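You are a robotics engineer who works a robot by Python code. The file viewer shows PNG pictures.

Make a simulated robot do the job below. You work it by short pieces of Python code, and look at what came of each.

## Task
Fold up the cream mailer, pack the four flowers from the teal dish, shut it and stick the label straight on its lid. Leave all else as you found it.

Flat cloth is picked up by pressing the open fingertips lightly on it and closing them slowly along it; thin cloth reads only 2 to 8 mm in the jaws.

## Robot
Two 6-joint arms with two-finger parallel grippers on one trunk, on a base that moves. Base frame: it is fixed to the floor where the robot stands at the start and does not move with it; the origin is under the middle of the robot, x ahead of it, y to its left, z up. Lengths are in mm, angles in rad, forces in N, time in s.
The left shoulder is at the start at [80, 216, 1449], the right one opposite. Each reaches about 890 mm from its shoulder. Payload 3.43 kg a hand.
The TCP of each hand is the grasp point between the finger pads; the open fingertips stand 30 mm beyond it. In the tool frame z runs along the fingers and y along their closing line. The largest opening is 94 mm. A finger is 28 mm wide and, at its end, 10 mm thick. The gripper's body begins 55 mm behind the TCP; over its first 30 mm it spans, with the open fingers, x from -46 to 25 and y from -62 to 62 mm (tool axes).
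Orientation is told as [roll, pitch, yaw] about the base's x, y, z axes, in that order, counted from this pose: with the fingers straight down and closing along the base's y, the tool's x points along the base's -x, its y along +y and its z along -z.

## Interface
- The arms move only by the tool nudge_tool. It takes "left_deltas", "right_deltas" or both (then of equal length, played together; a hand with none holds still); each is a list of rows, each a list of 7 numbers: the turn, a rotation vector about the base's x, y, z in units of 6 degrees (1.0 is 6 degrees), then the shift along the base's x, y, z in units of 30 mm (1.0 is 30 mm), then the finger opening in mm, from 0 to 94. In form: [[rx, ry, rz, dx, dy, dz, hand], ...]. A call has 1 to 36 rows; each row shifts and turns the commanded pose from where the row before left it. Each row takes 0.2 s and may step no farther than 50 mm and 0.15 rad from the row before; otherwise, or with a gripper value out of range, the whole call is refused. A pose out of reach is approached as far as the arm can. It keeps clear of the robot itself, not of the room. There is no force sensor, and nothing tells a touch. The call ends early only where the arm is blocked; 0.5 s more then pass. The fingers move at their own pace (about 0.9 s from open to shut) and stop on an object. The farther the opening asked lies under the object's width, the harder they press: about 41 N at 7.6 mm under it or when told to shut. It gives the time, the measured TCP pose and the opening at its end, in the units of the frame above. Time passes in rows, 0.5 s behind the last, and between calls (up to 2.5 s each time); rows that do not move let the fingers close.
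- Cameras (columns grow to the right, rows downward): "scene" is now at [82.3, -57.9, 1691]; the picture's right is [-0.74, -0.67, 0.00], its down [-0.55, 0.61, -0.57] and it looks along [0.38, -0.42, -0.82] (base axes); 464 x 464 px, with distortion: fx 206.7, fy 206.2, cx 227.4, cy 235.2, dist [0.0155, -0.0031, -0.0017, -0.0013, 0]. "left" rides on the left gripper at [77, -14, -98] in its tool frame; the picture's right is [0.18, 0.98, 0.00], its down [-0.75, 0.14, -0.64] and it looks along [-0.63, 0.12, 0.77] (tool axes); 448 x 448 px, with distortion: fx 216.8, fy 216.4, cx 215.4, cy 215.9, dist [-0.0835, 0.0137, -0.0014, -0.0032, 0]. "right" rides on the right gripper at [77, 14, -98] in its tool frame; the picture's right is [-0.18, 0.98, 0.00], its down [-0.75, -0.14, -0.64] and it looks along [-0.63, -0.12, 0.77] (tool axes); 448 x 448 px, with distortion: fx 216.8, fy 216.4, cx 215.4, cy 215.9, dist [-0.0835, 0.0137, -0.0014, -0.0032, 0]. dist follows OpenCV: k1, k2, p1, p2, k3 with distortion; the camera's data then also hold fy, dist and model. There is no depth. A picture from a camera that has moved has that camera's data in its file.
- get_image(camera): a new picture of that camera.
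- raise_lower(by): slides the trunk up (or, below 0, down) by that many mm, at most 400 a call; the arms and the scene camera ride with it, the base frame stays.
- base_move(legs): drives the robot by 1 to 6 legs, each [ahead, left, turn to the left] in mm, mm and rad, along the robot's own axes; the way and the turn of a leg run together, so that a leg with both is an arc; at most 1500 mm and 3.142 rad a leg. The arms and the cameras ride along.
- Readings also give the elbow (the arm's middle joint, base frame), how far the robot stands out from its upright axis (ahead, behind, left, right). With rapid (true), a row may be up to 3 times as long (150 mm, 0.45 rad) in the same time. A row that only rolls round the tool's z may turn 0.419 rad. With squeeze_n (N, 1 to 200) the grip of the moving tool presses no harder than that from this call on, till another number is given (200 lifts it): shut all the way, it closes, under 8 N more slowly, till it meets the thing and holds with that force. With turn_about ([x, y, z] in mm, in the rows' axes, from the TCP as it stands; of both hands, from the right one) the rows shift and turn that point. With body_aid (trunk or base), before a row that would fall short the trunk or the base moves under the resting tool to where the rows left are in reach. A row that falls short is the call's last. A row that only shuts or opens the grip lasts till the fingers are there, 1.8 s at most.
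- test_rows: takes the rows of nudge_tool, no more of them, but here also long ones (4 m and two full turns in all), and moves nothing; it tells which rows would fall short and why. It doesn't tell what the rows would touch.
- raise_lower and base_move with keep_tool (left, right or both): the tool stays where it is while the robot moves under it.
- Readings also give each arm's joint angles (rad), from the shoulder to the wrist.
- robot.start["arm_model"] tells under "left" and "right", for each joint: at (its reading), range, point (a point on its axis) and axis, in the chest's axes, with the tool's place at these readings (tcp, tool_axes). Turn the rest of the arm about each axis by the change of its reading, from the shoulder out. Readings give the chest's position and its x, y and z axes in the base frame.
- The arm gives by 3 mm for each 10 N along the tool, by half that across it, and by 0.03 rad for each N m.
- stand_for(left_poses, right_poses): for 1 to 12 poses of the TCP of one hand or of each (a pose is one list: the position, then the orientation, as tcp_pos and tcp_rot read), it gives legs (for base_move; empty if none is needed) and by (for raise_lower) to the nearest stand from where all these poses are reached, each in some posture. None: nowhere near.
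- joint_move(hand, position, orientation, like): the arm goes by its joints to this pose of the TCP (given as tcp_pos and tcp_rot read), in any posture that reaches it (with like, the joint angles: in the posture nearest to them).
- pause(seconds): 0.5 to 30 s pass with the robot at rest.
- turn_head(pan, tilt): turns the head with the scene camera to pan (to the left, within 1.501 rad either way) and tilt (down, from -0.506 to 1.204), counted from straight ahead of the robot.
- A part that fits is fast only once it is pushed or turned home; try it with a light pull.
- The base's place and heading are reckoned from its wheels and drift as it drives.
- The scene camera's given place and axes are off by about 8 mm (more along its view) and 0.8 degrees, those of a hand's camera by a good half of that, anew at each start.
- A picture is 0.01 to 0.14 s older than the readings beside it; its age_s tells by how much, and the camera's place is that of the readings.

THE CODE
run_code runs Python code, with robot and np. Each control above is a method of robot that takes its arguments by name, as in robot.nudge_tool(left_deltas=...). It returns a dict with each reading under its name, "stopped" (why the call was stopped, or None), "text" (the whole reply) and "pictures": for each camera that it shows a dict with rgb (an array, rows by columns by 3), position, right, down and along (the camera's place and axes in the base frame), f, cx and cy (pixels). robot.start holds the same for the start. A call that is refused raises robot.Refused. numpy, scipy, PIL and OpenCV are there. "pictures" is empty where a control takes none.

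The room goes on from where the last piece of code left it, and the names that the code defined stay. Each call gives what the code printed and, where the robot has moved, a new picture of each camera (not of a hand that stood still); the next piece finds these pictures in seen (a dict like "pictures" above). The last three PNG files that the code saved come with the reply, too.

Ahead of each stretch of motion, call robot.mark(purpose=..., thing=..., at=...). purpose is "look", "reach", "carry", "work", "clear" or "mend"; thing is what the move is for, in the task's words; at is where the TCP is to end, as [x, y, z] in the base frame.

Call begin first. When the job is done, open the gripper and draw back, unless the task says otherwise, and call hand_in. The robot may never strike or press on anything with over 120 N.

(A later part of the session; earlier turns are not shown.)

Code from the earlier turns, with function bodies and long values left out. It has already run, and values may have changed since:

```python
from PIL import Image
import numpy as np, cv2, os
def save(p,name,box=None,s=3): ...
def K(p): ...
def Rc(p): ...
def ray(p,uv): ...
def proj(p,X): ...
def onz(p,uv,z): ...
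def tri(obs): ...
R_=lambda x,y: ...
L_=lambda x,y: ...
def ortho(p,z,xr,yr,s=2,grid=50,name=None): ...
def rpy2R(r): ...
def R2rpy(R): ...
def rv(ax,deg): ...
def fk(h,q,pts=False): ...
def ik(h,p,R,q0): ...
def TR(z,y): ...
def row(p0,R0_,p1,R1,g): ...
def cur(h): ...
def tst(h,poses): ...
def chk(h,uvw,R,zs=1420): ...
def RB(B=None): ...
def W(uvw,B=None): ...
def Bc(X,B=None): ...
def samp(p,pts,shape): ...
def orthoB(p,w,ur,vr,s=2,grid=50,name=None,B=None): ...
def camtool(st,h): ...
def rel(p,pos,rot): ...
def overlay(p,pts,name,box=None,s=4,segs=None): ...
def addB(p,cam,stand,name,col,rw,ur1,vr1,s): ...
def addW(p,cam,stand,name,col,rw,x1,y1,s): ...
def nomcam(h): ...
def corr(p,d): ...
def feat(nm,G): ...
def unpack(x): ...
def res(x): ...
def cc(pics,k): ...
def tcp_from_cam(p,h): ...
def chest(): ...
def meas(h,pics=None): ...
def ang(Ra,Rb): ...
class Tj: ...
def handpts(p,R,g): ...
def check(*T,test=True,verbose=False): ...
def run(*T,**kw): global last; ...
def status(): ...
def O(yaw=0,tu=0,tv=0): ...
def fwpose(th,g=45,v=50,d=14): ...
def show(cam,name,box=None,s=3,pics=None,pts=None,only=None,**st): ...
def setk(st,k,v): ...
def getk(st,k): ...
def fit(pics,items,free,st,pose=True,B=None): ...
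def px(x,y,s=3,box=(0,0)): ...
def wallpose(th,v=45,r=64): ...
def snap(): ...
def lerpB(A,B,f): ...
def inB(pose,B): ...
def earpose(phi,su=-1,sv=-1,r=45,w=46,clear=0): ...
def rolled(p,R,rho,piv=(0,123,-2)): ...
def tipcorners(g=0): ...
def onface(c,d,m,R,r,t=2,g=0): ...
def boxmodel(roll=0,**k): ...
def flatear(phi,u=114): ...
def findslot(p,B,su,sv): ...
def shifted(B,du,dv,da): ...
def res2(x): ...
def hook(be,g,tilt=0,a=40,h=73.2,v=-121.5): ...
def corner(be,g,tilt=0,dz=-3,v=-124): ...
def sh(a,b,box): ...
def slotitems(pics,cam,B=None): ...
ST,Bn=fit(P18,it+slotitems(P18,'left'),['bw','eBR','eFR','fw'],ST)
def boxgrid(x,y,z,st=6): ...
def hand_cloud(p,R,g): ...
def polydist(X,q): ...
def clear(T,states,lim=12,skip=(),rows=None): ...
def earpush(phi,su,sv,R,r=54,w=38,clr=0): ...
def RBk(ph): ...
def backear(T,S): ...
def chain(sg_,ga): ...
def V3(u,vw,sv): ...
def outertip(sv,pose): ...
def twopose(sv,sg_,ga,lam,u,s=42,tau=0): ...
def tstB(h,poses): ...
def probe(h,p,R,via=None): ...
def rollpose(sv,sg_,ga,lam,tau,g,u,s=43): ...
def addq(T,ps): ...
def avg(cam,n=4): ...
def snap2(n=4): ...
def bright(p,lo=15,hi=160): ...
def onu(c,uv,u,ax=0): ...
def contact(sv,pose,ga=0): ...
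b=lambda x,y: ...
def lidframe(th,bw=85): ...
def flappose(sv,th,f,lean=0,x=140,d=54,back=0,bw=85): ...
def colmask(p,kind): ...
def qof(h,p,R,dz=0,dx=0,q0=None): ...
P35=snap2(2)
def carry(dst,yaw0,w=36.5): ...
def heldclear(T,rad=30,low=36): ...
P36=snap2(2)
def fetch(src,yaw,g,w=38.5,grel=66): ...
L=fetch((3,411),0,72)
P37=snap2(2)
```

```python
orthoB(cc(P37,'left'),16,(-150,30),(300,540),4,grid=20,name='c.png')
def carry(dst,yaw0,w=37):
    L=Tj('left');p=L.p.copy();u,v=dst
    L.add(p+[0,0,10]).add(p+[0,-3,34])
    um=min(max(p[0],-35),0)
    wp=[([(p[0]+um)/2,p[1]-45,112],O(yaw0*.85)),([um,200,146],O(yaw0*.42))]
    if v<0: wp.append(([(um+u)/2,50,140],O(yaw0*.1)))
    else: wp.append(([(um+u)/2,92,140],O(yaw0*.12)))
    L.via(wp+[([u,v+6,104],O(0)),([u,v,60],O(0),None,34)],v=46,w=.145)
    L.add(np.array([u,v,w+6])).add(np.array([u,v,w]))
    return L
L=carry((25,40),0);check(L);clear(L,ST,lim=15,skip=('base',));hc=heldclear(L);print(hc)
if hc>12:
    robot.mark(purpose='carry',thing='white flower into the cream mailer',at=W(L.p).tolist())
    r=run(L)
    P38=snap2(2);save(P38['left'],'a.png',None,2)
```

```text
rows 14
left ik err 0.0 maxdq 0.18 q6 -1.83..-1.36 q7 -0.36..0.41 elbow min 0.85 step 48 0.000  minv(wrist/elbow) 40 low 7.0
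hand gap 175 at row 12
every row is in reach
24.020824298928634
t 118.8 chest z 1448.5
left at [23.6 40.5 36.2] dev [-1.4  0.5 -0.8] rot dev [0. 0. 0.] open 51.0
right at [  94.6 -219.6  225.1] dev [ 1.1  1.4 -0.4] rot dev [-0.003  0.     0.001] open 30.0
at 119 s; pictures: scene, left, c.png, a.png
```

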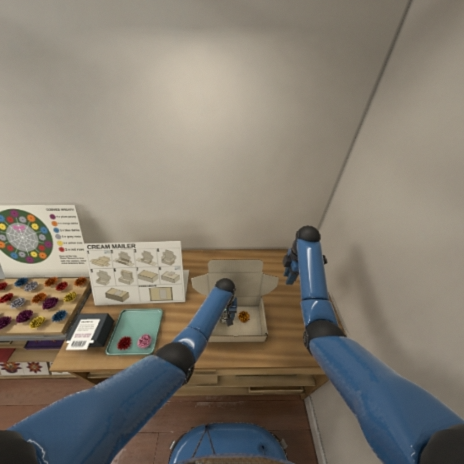

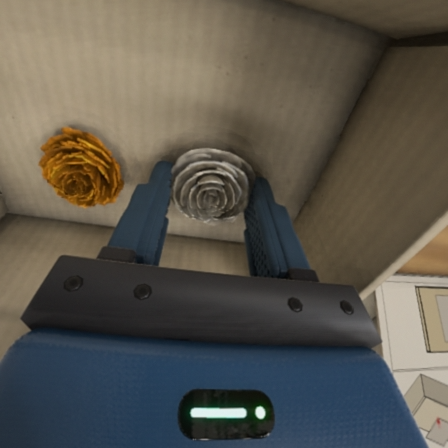

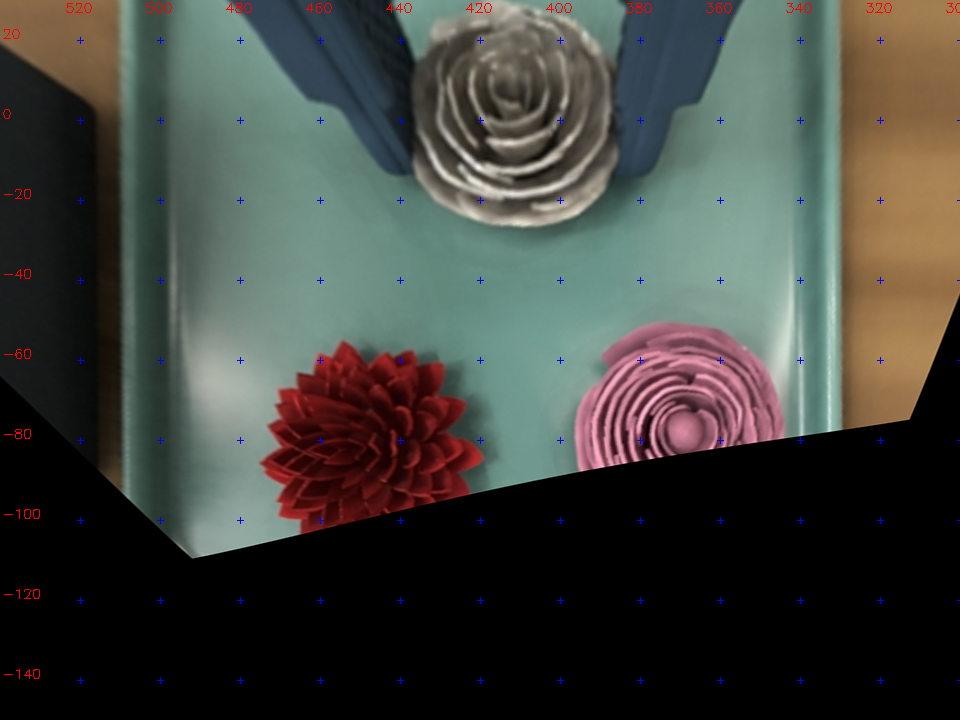

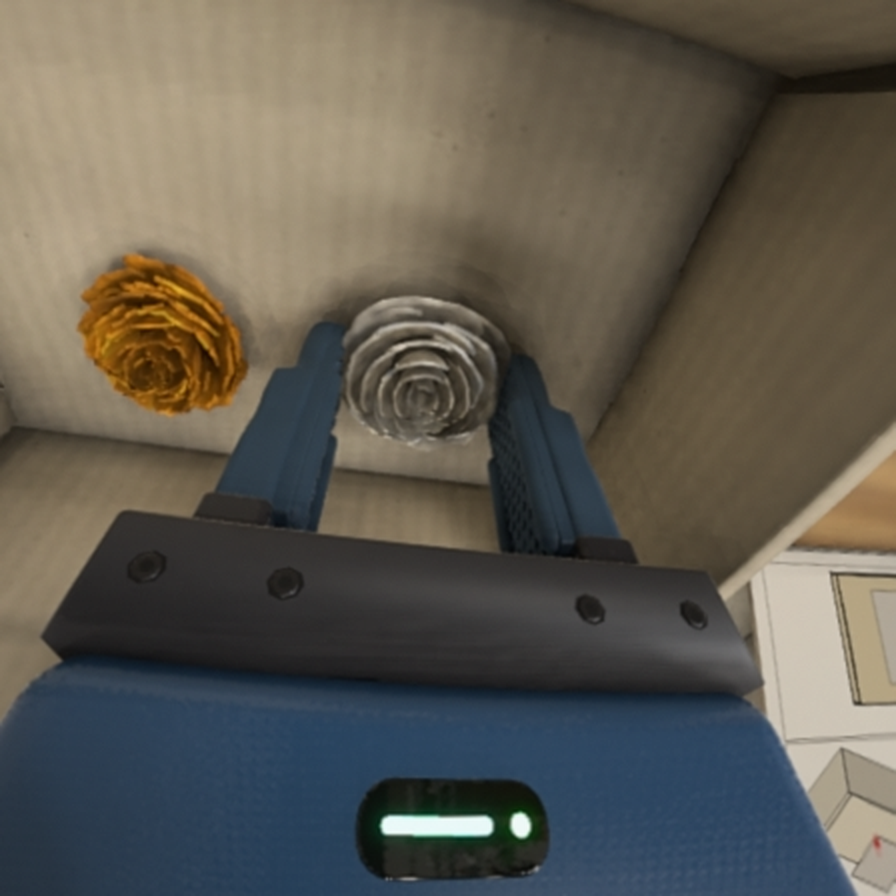

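```python
L=fetch((-82,448.5),0,68,w=36.5,grel=68);L.wait(1,0)
check(L);clear(L,ST,lim=15,skip=('base',))
for x in L.L: print(x[0].round(),end=' ')
robot.mark(purpose='reach',thing='red flower in the teal dish',at=W(L.p).tolist())
r=run(L)
P39=snap2(2);save(P39['left'],'a.png',None,2.4);save(P39['scene'],'b.png',(60,240,300,370),4.5)
```

```text
rows 16
left ik err 0.0 maxdq 0.27 q6 -1.84..-1.36 q7 -0.52..0.41 elbow min 0.86 step 48 0.000  minv(wrist/elbow) 40 low 6.5
hand gap 175 at row 3
every row is in reach
4 [  2.  65. 118.] f-iL 13
[25. 40. 37.] [25. 40. 37.] [25. 40. 51.] [25. 42. 83.] [  2.  65. 118.] [-15. 101. 131.] [-29. 147. 136.] [-41. 191. 135.] [-54. 237. 133.] [-65. 284. 129.] [-75. 330. 123.] [-80. 373. 115.] [-82. 412. 104.] [-82. 446.  72.] [-82. 448.  48.] [-82. 448.  36.] [-82. 448.  36.] t 124.1 chest z 1448.5
left at [-83.1 448.5  35.8] dev [-1.1  0.  -0.7] rot dev [-0.     0.004  0.   ] open 53.0
right at [  94.6 -219.4  225.2] dev [ 1.   1.6 -0.3] rot dev [-0.003  0.     0.001] open 30.0
at 124 s; pictures: scene, left, a.png, b.png
```

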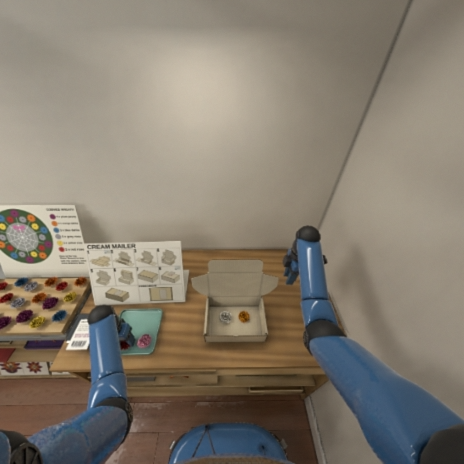

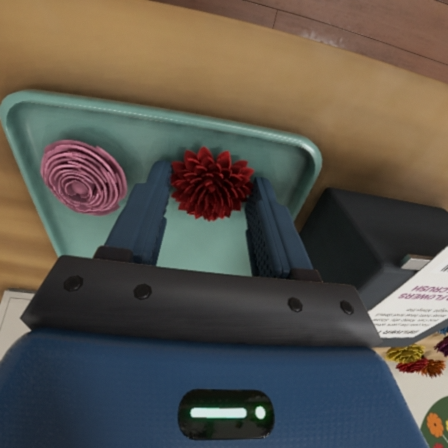

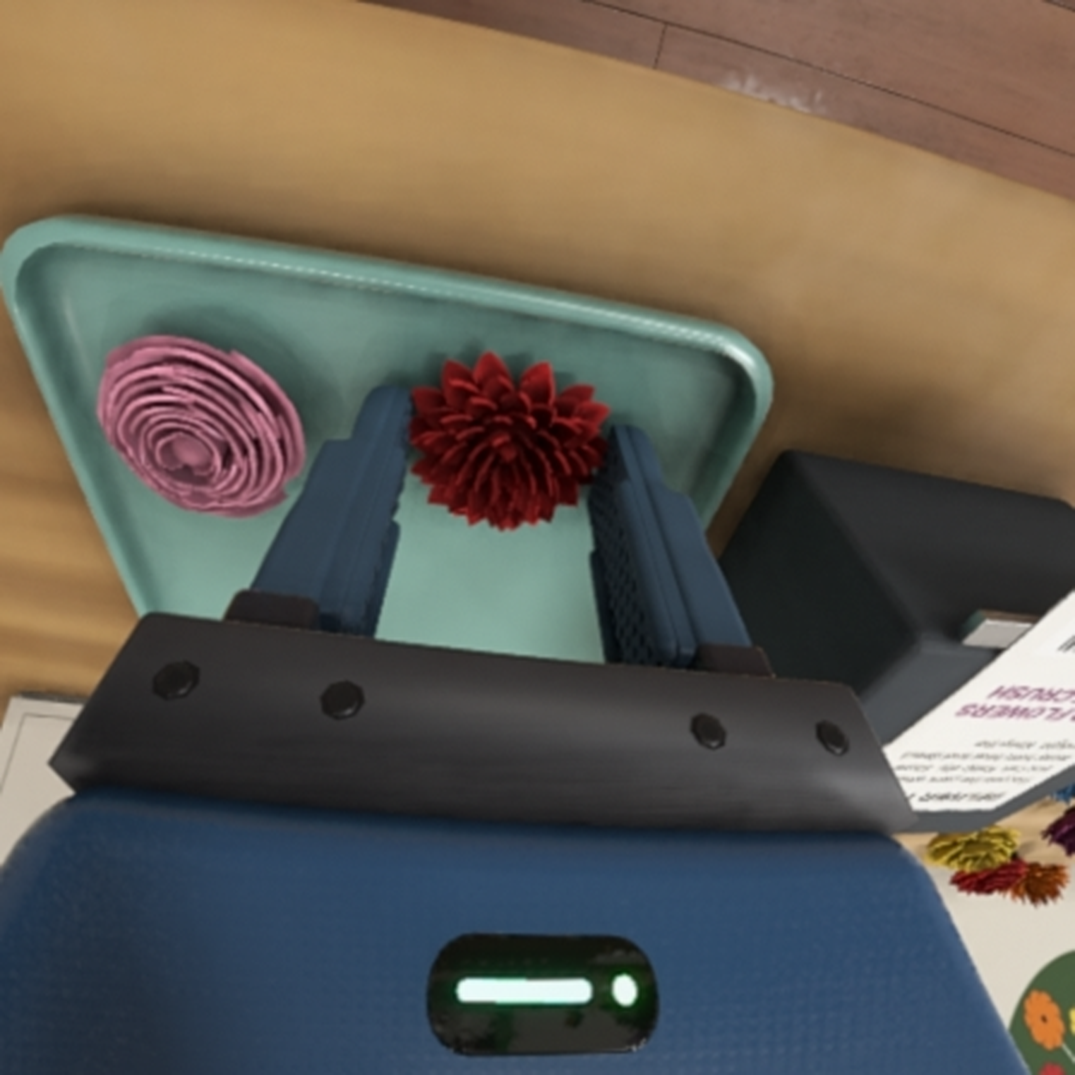

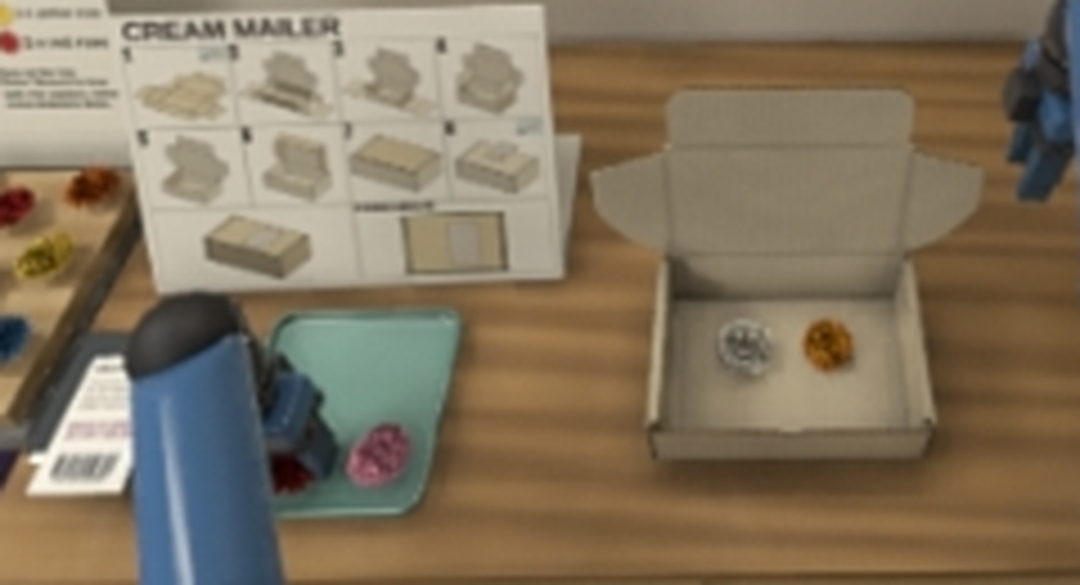

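```python
orthoB(cc(P39,'left'),13,(-150,0),(300,480),5,grid=10,name='c.png')
L=carry((-33,-42),0,w=35);check(L);clear(L,ST,lim=15,skip=('base',));hc=heldclear(L);print(hc)
if hc>10:
    robot.mark(purpose='carry',thing='red flower into the cream mailer',at=W(L.p).tolist())
    r=run(L)
    P40=snap2(2);save(P40['left'],'a.png',None,2)
```

```text
rows 18
left ik err 0.0 maxdq 0.15 q6 -1.87..-1.38 q7 -0.52..0.61 elbow min 0.92 step 46 0.000  minv(wrist/elbow) -42 low 5.0
hand gap 112 at row 15
every row is in reach
16.303371210187844
t 128.2 chest z 1448.5
left at [-33.9 -40.   35.6] dev [-0.9  2.   0.6] rot dev [0.001 0.004 0.   ] open 53.0
right at [  94.5 -219.4  225.2] dev [ 0.9  1.6 -0.3] rot dev [-0.003  0.     0.001] open 30.0
at 128 s; pictures: scene, left, c.png, a.png
```

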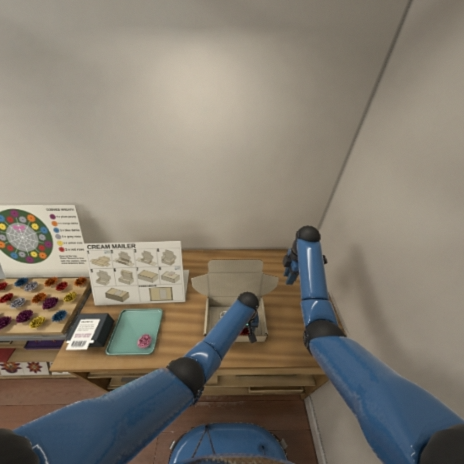

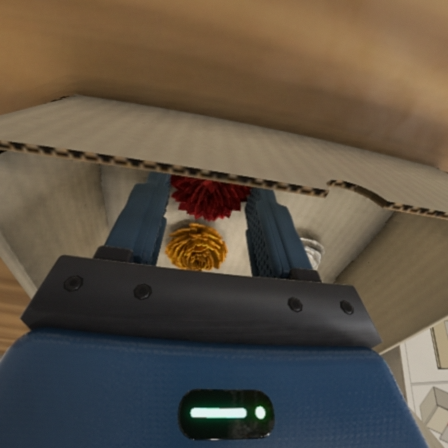

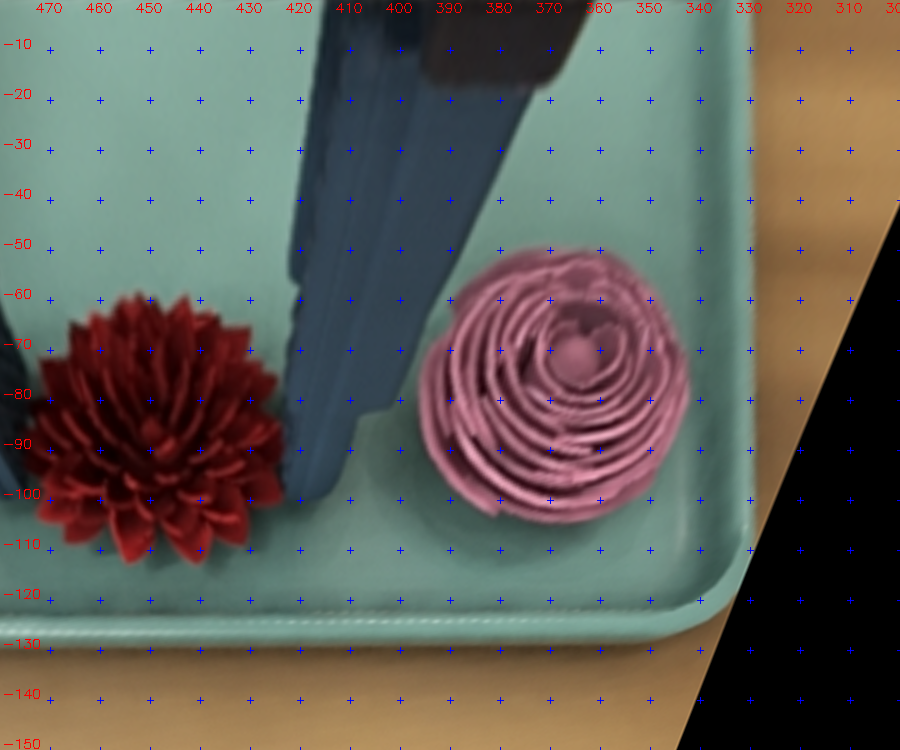

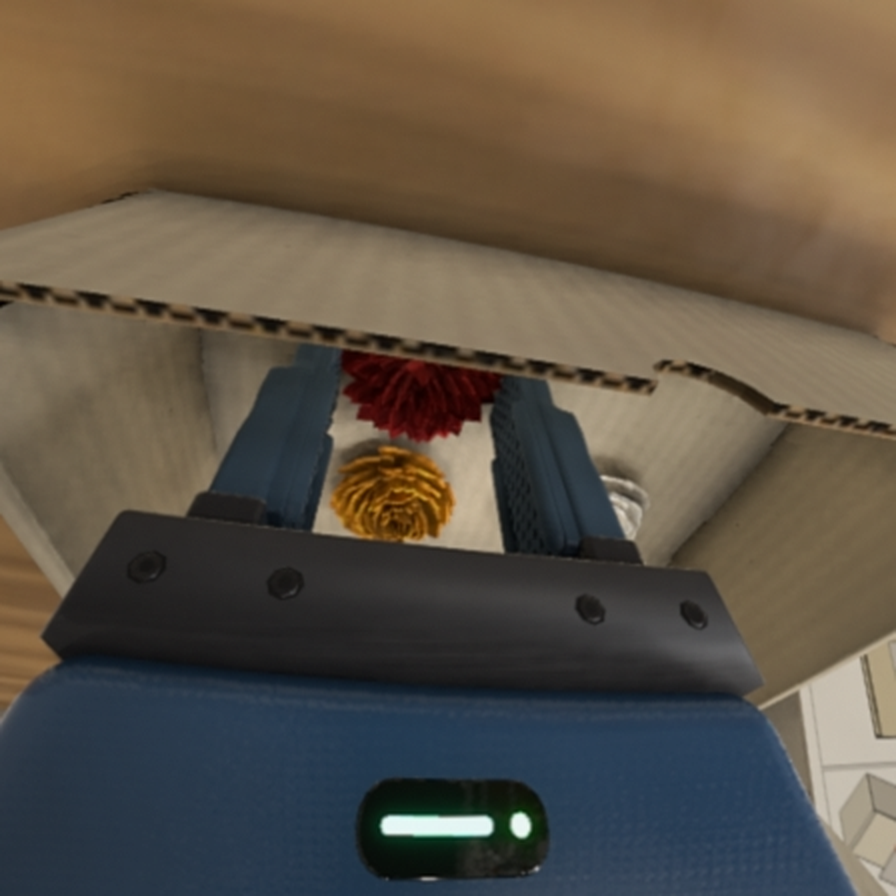

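```python
L=fetch((-75,369),-90,64.5,w=39,grel=68);L.wait(1,0)
check(L);clear(L,ST,lim=15,skip=('base',))
for x in L.L: print(x[0].round(),end=' ')
robot.mark(purpose='reach',thing='pink flower in the teal dish',at=W(L.p).tolist())
r=run(L)
P41=snap2(2);save(P41['left'],'a.png',None,2.4);save(P41['scene'],'b.png',(60,240,300,370),4.5)
```

```text
rows 18
left ik err 0.0 maxdq 0.23 q6 -1.83..-1.38 q7 -1.90..0.61 elbow min 0.92 step 47 0.142  minv(wrist/elbow) -42 low 5.0
hand gap 112 at row 3
every row is in reach
[-33. -42.  35.] [-33. -42.  35.] [-33. -42.  49.] [-33. -40.  81.] [-32. -14. 120.] [-31.  19. 127.] [-31.  56. 132.] [-30.  96. 135.] [-30. 134. 136.] [-31. 169. 136.] [-39. 202. 134.] [-51. 235. 129.] [-64. 267. 123.] [-73. 299. 115.] [-75. 332. 104.] [-75. 367.  72.] [-75. 369.  51.] [-75. 369.  39.] [-75. 369.  39.] t 134.1 chest z 1448.5
left at [-75.4 369.6  36.3] dev [-0.4  0.6 -2.7] rot dev [0.001 0.    0.001] open 46.8
right at [  94.5 -219.4  225.2] dev [ 1.   1.6 -0.3] rot dev [-0.003  0.     0.001] open 30.0
at 134 s; pictures: scene, left, a.png, b.png
```

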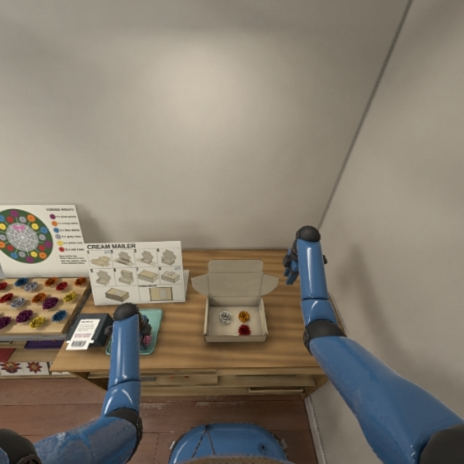

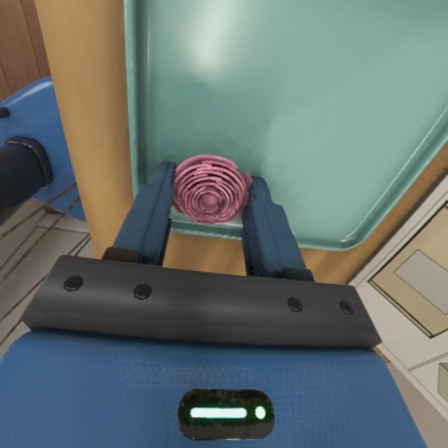

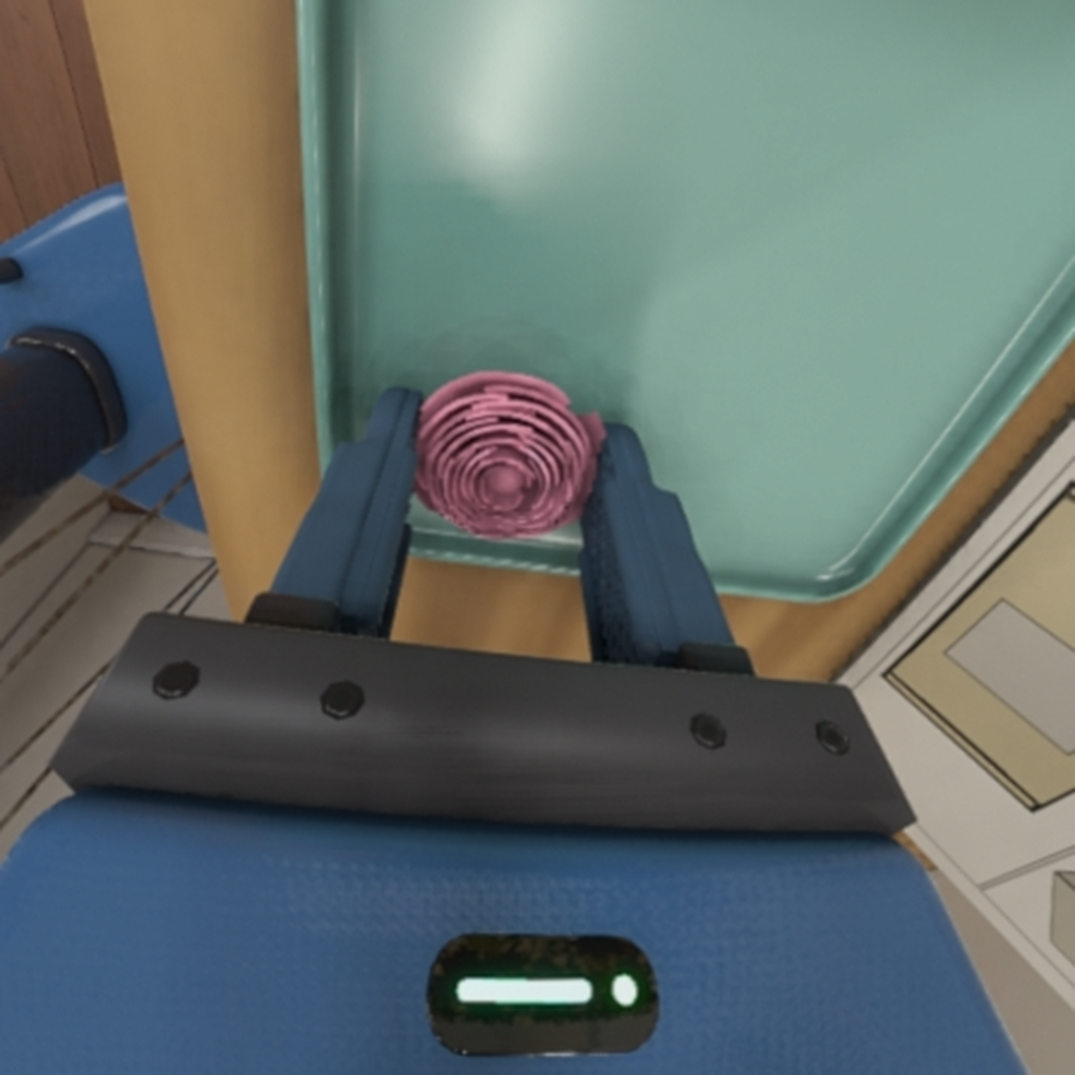

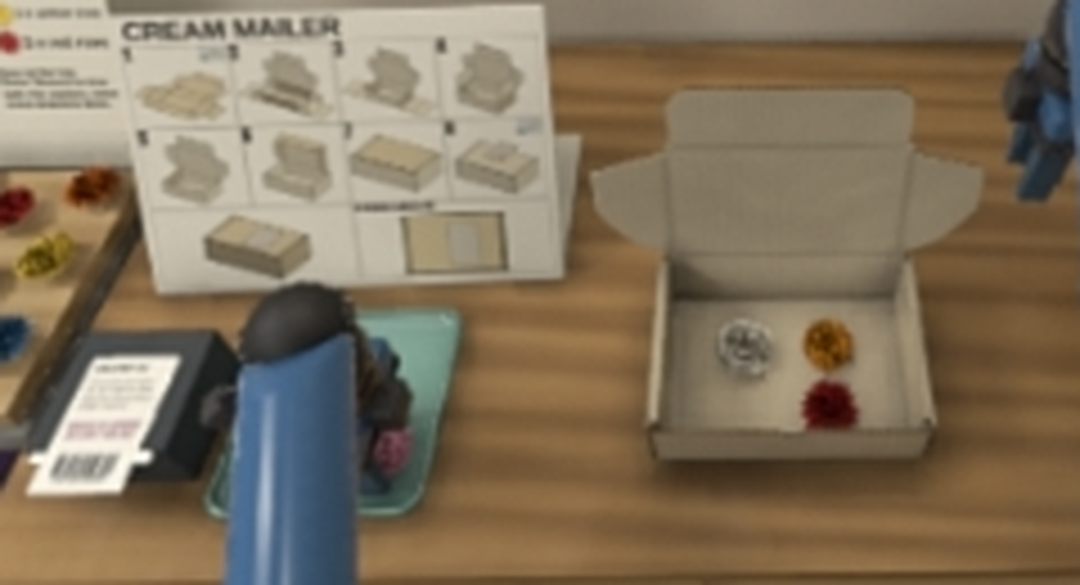

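```python
c=cc(P41,'scene');f=lambda x,y:px(x,y,4.5,(60,240))
b=Bc(onz(c,f(565,279),W([0,0,-2])[2]));print('sheet bottom right',b.round(),'left',Bc(onz(c,f(158,294),W([0,0,-2])[2])).round())
for dv in(0,10): print('top right',onu(c,f(543,6),b[1]+dv,1).round())
L=carry((-34,40),-90,w=35.5);check(L);clear(L,ST,lim=15,skip=('base',));hc=heldclear(L);print(hc)
if hc>10:
    robot.mark(purpose='carry',thing='pink flower into the cream mailer',at=W(L.p).tolist())
    r=run(L)
    P42=snap2(2);save(P42['left'],'a.png',None,2)
```

```text
sheet bottom right [106. 231.  -2.] left [ 91. 654.  -2.]
top right [235. 231. 280.]
top right [265. 241. 249.]
rows 17
left ik err 0.0 maxdq 0.21 q6 -1.86..-1.46 q7 -1.90..0.46 elbow min 1.16 step 42 0.135  minv(wrist/elbow) 40 low 5.5
hand gap 186 at row 14
every row is in reach
15.280856167241057
t 138.0 chest z 1448.5
left at [-33.5  39.1  35.5] dev [ 0.5 -0.9 -0. ] rot dev [-0.002  0.001  0.004] open 46.8
right at [  94.4 -219.5  225.2] dev [ 0.9  1.5 -0.3] rot dev [-0.003  0.     0.001] open 30.0
at 138 s; pictures: scene, left, a.png
```

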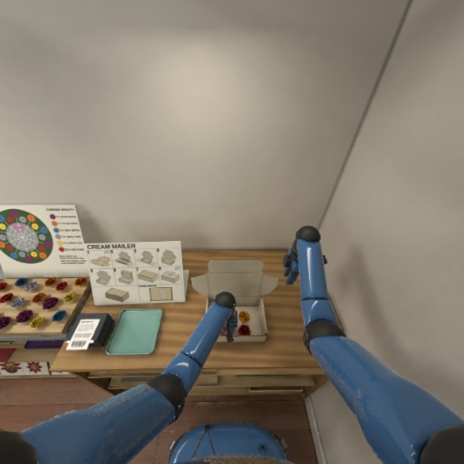

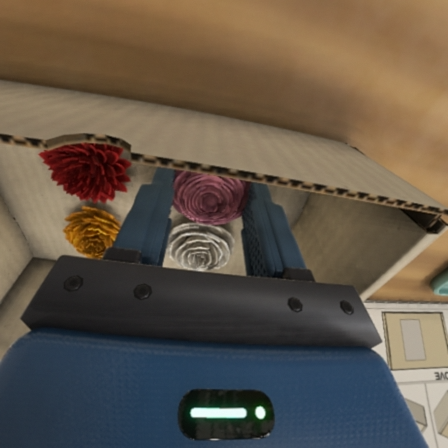

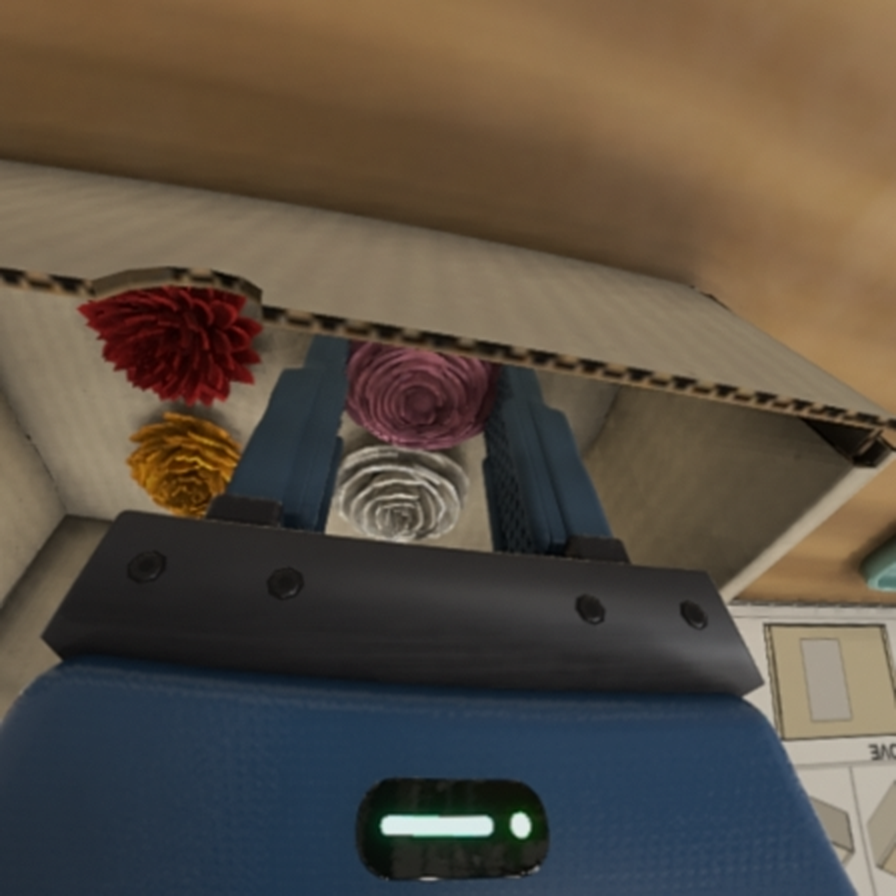

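```python
L=Tj('left');p=L.p.copy()
L.wait(1,64);L.add(p+[0,0,14]).add(p+[0,2,46])
pw,Rw=flappose(1,93,0,6,x=148,d=108)
L.via([([-32,66,124],O(-6)),([-15,140,155],O(-30,3),30),([22,198,180],O(-56,3,-2),30),([62,219,205],O(-78,1,-4),30),(pw,Rw,30)],v=42,w=.145)
check(L);clear(L,ST,lim=20,skip=('base',))
robot.mark(purpose='reach',thing='left dust flap of the cream mailer',at=W(L.p).tolist())
r=run(L,squeeze_n=200)
P43=snap2()
show('left','a.png',(100,100,330,300),4.5,pics=P43,**ST);show('right','b.png',(150,120,380,320),4.5,pics=P43,**ST);show('scene','c.png',(170,240,300,360),8,pics=P43,**ST)
```

```text
rows 15
left ik err 0.0 maxdq 0.19 q6 -1.94..-1.46 q7 -1.53..0.46 elbow min 1.16 step 42 0.137  minv(wrist/elbow) 40 low 5.5
hand gap 188 at row 3
every row is in reach
0 [-34.  40.  36.] B-iL 19
1 [-34.  40.  36.] B-iL 19
4 [-33.  61. 119.] f-iL 17
t 142.0 chest z 1449.0
left at [ 89.2 223.6 227.1] dev [-4.3  2.6  1.6] rot dev [0.001 0.002 0.004] open 30.0
right at [  94.1 -218.7  225.4] dev [ 0.6  2.3 -0.1] rot dev [-0.003  0.     0.001] open 30.0
at 142 s; pictures: scene, left, a.png, b.png, c.png
```

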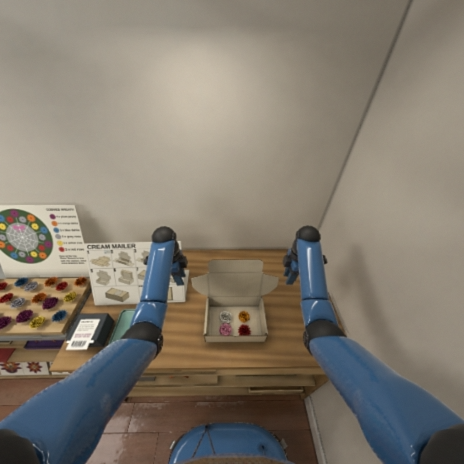

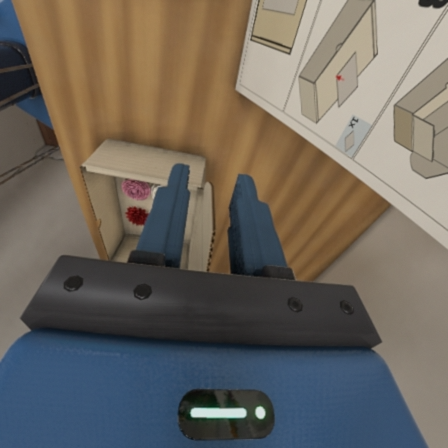

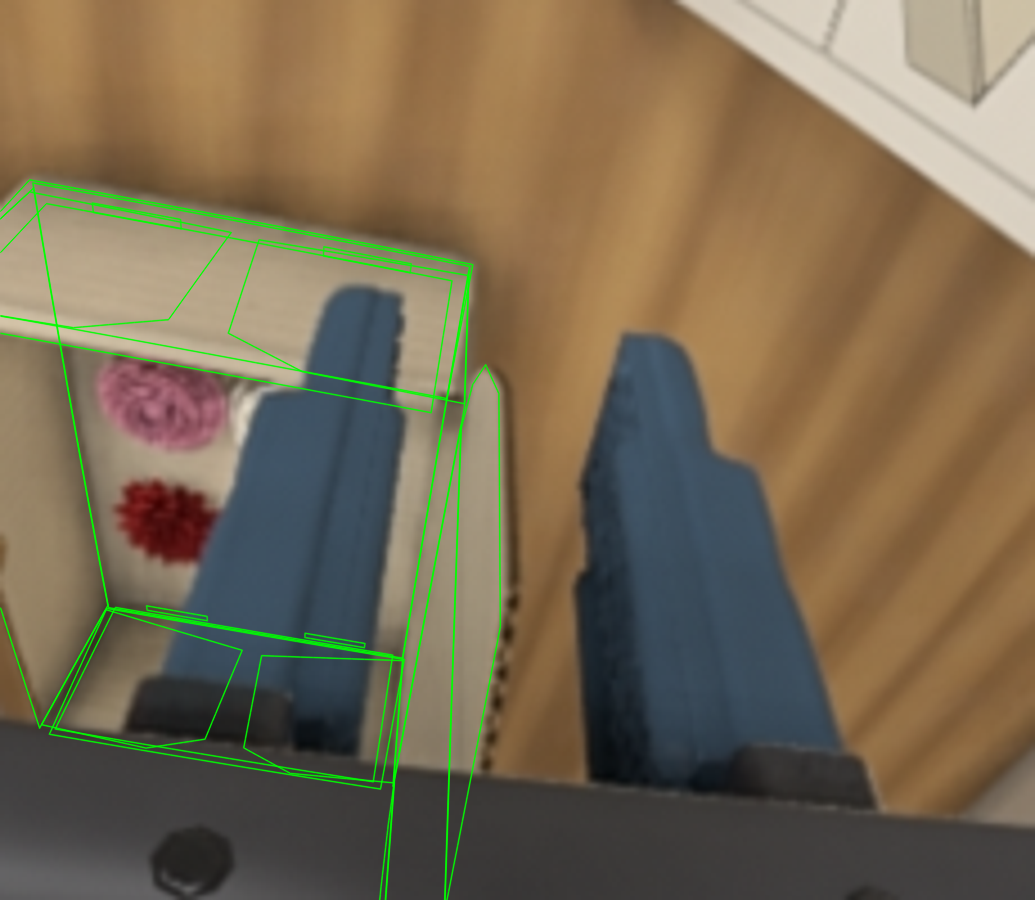

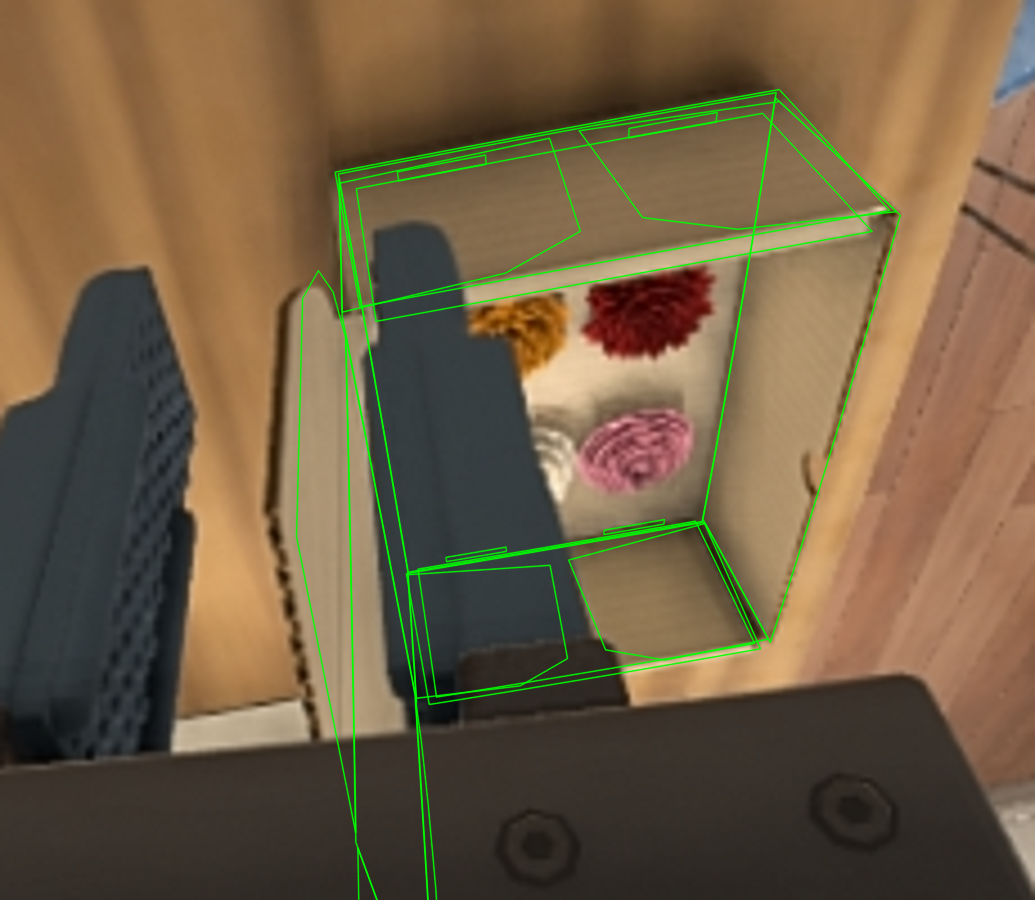

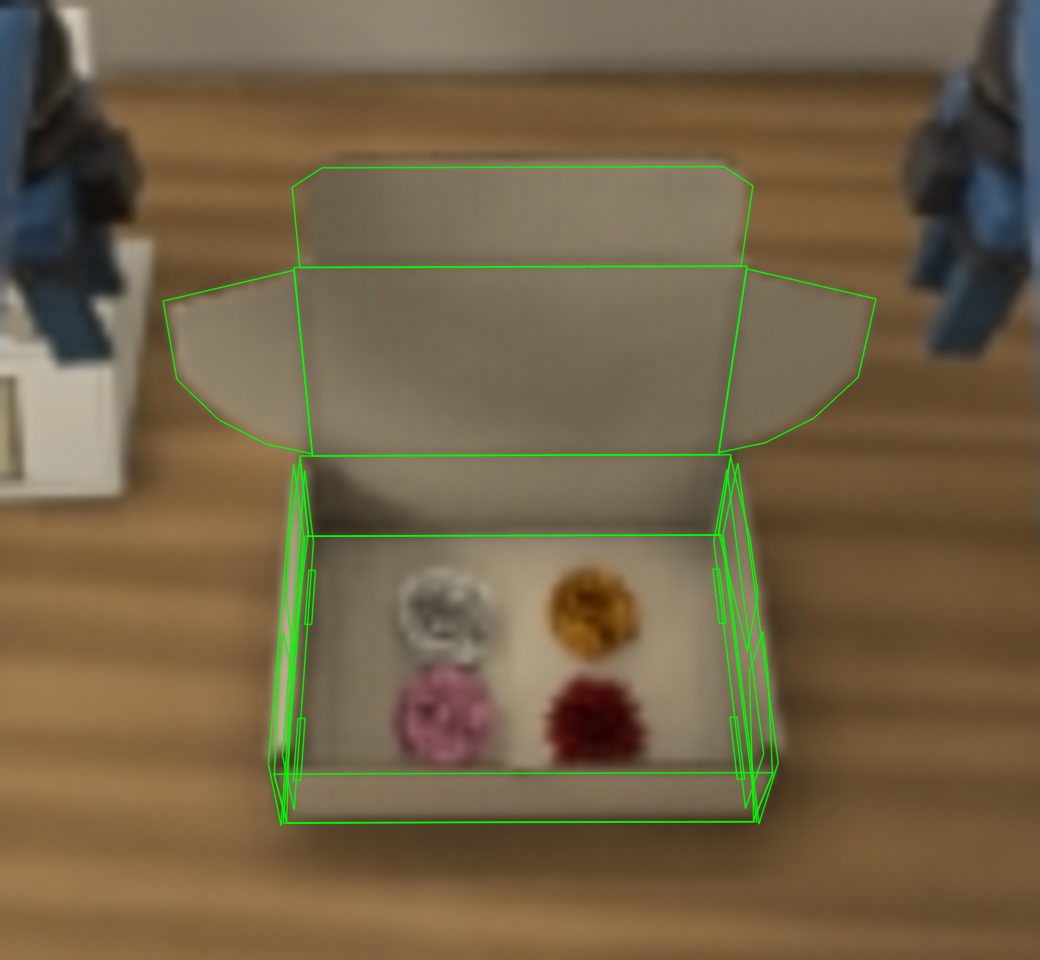

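```python
a=lambda x,y:px(x,y,4.5,(150,120));b=lambda x,y:px(x,y,4.5,(100,100));s=lambda x,y:px(x,y,8,(170,240))
items=[('right',a(272,510),'dR',4),('right',a(285,320),'dR',(3,4)),('right',a(315,735),'dR',(4,5)),('right',a(770,640),'fw',2),('right',a(895,215),'fw',1),('right',a(340,175),'oR',3),('right',a(778,94),'oR',0),
('left',b(514,595),'dL',4),('left',b(506,400),'dL',(3,4)),('left',b(487,770),'dL',(4,5)),('left',b(470,272),'oL',3),('left',b(32,186),'oL',0),('left',b(40,722),'fw',1)]
s_,Bn=fit(P43,items,['bw','fw','lid'],dict(ST,lid=0))
for h,xy,f_ in(('right',(272,510),a),('left',(514,595),b)):
    c=cc(P43,h);sv=1 if h=='left' else -1
    for w in(204,208,212): print(h,Bc(onz(c,f_(*xy),W([0,0,w])[2])).round(1))
    print('scene',tri([(c,f_(*xy)),(cc(P43,'scene'),s(*((165,302) if sv>0 else(875,300))))]))
    X=tri([(c,f_(*xy)),(cc(P43,'scene'),s(*((165,302) if sv>0 else(875,300))))])[0];print(Bc(X).round(1),'tcp from cam',Bc(tcp_from_cam(P43[h],h)[0]).round(1))
print(Bc(boxmodel(**ST)['dL'][4]))
```

```text
shift [-0.2 -0.2  0. ] turn 0.2 {'fw': np.float64(86.6), 'eFR': np.int64(85), 'eBR': np.int64(85), 'bw': np.float64(83.6), 'eBL': np.int64(88), 'eFL': np.int64(88), 'sL': array([90, 88, 92]), 'sR': array([90, 88, 92]), 'lid': np.float64(0.8)} res [ 0.2  6.5  0.2 -0.  -0.1  0.4  0.4 -0.2 -1.4 -0.7  0.  -1.4  0.1  7.   0.2 -0.1  0.1 -1.9 -1.  -1.2  0.3  1.5]
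right [ 100.5 -183.6  204. ]
right [  99.8 -188.3  208. ]
right [  99.  -192.9  212. ]
scene (array([ 666.8, -714.2, 1005.1]), [0.3, 0.3])
[ 100.5 -182.2  202.6] tcp from cam [  93.9 -218.5  226.2]
left [ 98.7 184.8 204. ]
left [ 98.1 189.5 208. ]
left [ 97.5 194.1 212. ]
scene (array([ 722.3, -354.9, 1004.3]), [0.9, 0.9])
[ 99.8 181.4 201.8] tcp from cam [ 90.4 224.  225.3]
[ 97.216 181.    208.205]
at 142 s; pictures: none, as the robot has not moved
```

```python
ST.update(bw=84,fw=86.6,lid=0)
OFF={'left':np.array([3,-2.5,-.5]),'right':np.array([-.5,-2.3,0])}
def fp(h,th,f,x=143,d=53,back=0,lean=6):
    p,R=flappose(1 if h=='left' else -1,th,f,lean,x=x,d=d,back=back,bw=84);return p+OFF[h],R
L=Tj('left');Rt=Tj('right')
for T in(L,Rt):
    T.add(*fp(T.h,95,0,x=147,d=88),30).add(*fp(T.h,96,0,x=144.5,d=64),30).add(*fp(T.h,96,0),30).wait(1,0)
check(L,Rt);clear(L,ST,lim=10);clear(Rt,ST,lim=10)
robot.mark(purpose='reach',thing='both dust flaps of the cream mailer',at=W(L.p).tolist())
r=run(L,Rt,squeeze_n=25)
P44=snap2()
A=np.array(Image.fromarray(P44['left']['rgb']).crop((150,140,270,290)).resize((600,750),Image.LANCZOS))
B_=np.array(Image.fromarray(P44['right']['rgb']).crop((150,140,270,290)).resize((600,750),Image.LANCZOS))
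Image.fromarray(np.hstack([A,B_])).save('b.png');show('scene','c.png',(170,240,300,360),8,pics=P44,**ST)
```

```text
rows 4
left ik err 0.0 maxdq 0.10 q6 -1.93..-1.89 q7 -1.53..-1.43 elbow min 1.13 step 24 0.035  minv(wrist/elbow) 185 low 185.5
right ik err 0.0 maxdq 0.07 q6 -1.94..-1.93 q7 -1.63..-1.53 elbow min 1.19 step 24 0.035  minv(wrist/elbow) -242 low 186.0
hand gap 252 at row 3
every row is in reach
4 [105. 164. 219.] f-dL 1
4 [ 102. -168.  220.] f-dR 0
t 144.2 chest z 1449.1
left at [101.9 165.5 220.5] dev [-3.2  2.   1.2] rot dev [ 0.    -0.002  0.004] open 2.0
right at [ 102.2 -167.4  218.6] dev [ 0.6  0.9 -1.2] rot dev [-0.004  0.002 -0.001] open 2.2
at 144 s; pictures: scene, right, left, b.png, c.png
```

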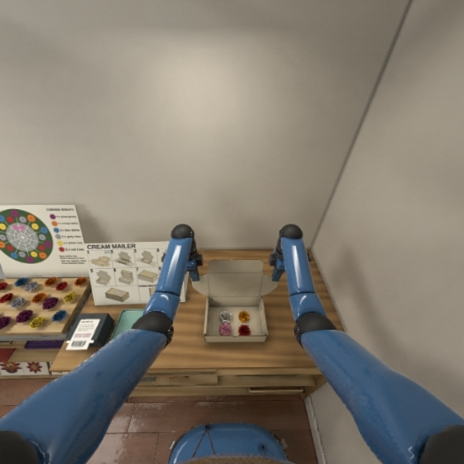

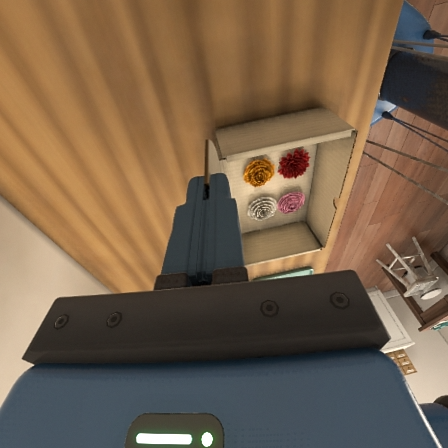

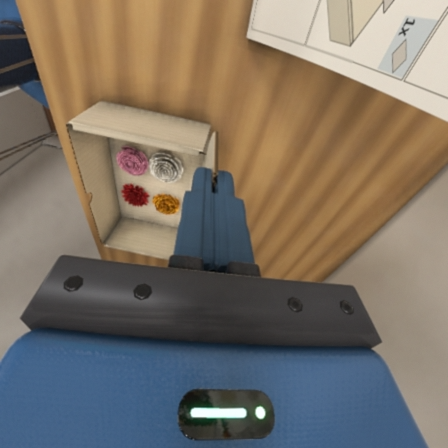

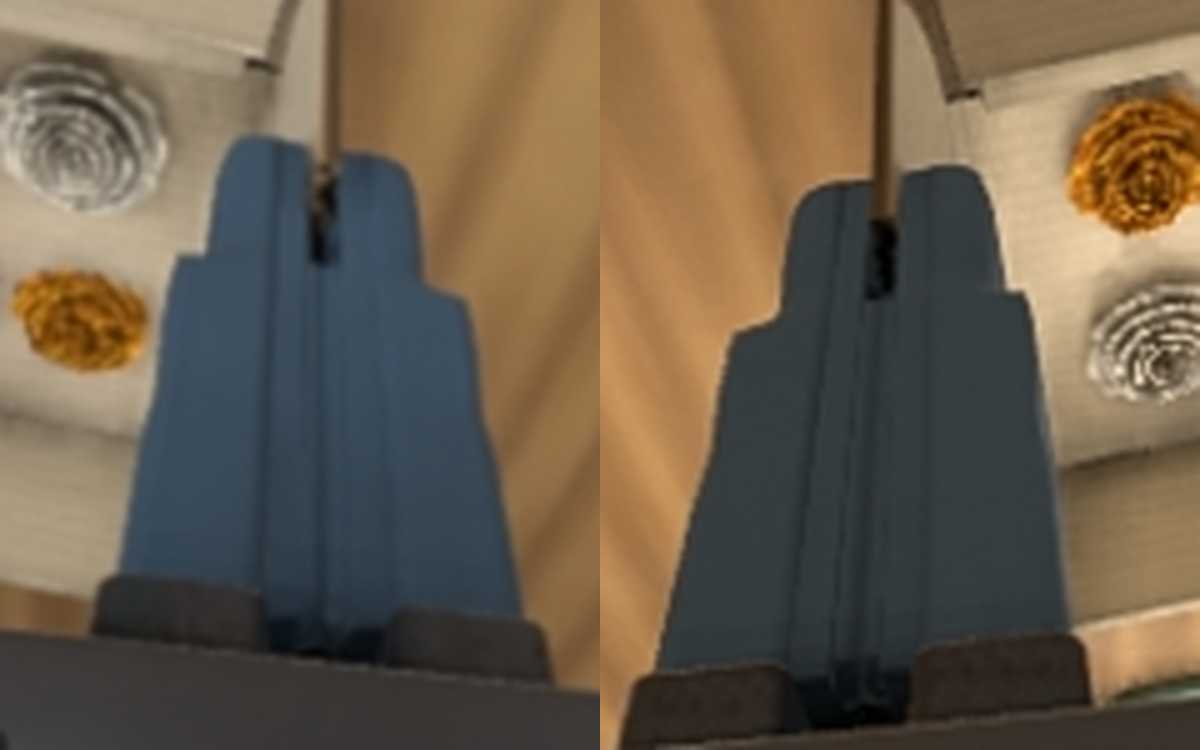

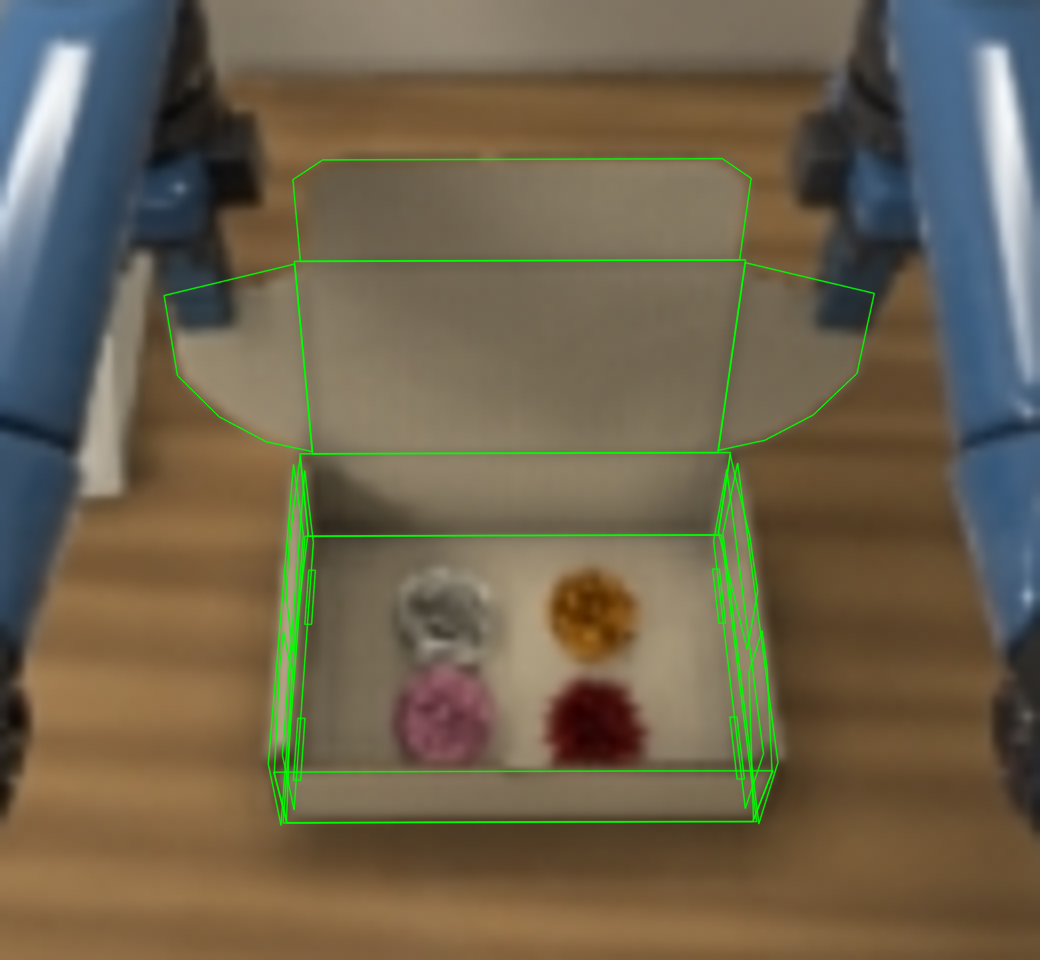

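```python
GP={'left':dict(x=143.7,d=52.5),'right':dict(x=141.8,d=54.4)}
O0={'left':np.array([3.2,-2,-1.2]),'right':np.array([-.6,-.9,1.2])}
O1={'left':np.array([1.5,-1.5,-1.]),'right':np.array([-.5,-1.2,0])}
def fp2(h,th,f,k,back=0,dv=0):
    sv=1 if h=='left' else -1
    p,R=flappose(sv,th,f,6,back=back,bw=84,**GP[h]);return p+O0[h]*(1-k)+O1[h]*k+[0,sv*dv,0],R
L=Tj('left');Rt=Tj('right');sts=[ST]
seq=[(96,4),(96,12),(96,20),(96,28),(96,36),(96,44),(96,52),(95.5,60),(94.5,68),(93,76),(91,84),(88.5,91),(86,96)]
for th,f in seq:
    for T in(L,Rt): T.add(*fp2(T.h,th,f,f/96),0)
    sts.append(dict(ST,lid=96-th,dL=f,dR=f))
check(L,Rt);clear(L,sts,lim=10,skip=('dL',));clear(Rt,sts,lim=10,skip=('dR',))
robot.mark(purpose='work',thing='dust flaps of the cream mailer, folded in',at=W(L.p).tolist())
r=run(L,Rt);ST.update(sts[-1])
P45=snap2()
show('left','a.png',None,2.3,pics=P45,**ST);show('right','b.png',None,2.3,pics=P45,**ST);show('scene','c.png',(170,240,300,360),8,pics=P45,**ST)
```

```text
rows 13
left ik err 0.0 maxdq 0.16 q6 -1.95..-1.85 q7 -1.43..0.39 elbow min 1.13 step 10 0.144  minv(wrist/elbow) 104 low 184.2
right ik err 0.0 maxdq 0.16 q6 -1.98..-1.87 q7 -1.53..0.28 elbow min 1.19 step 10 0.144  minv(wrist/elbow) -190 low 183.2
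hand gap 84 at row 13
every row is in reach
12 [ 33. 111. 219.] B-tuck 10
13 [ 27. 106. 216.] B-tuck 5
13 [  23. -109.  215.] B-tuck 8
t 147.3 chest z 1448.8
left at [ 24.  106.1 216.2] dev [-2.5  0.1 -0. ] rot dev [ 0.002  0.    -0.002] open 2.0
right at [  23.5 -107.6  215.4] dev [0.7 0.9 0.1] rot dev [ 0.001 -0.001  0.006] open 2.2
at 147 s; pictures: scene, right, left, a.png, b.png, c.png
```

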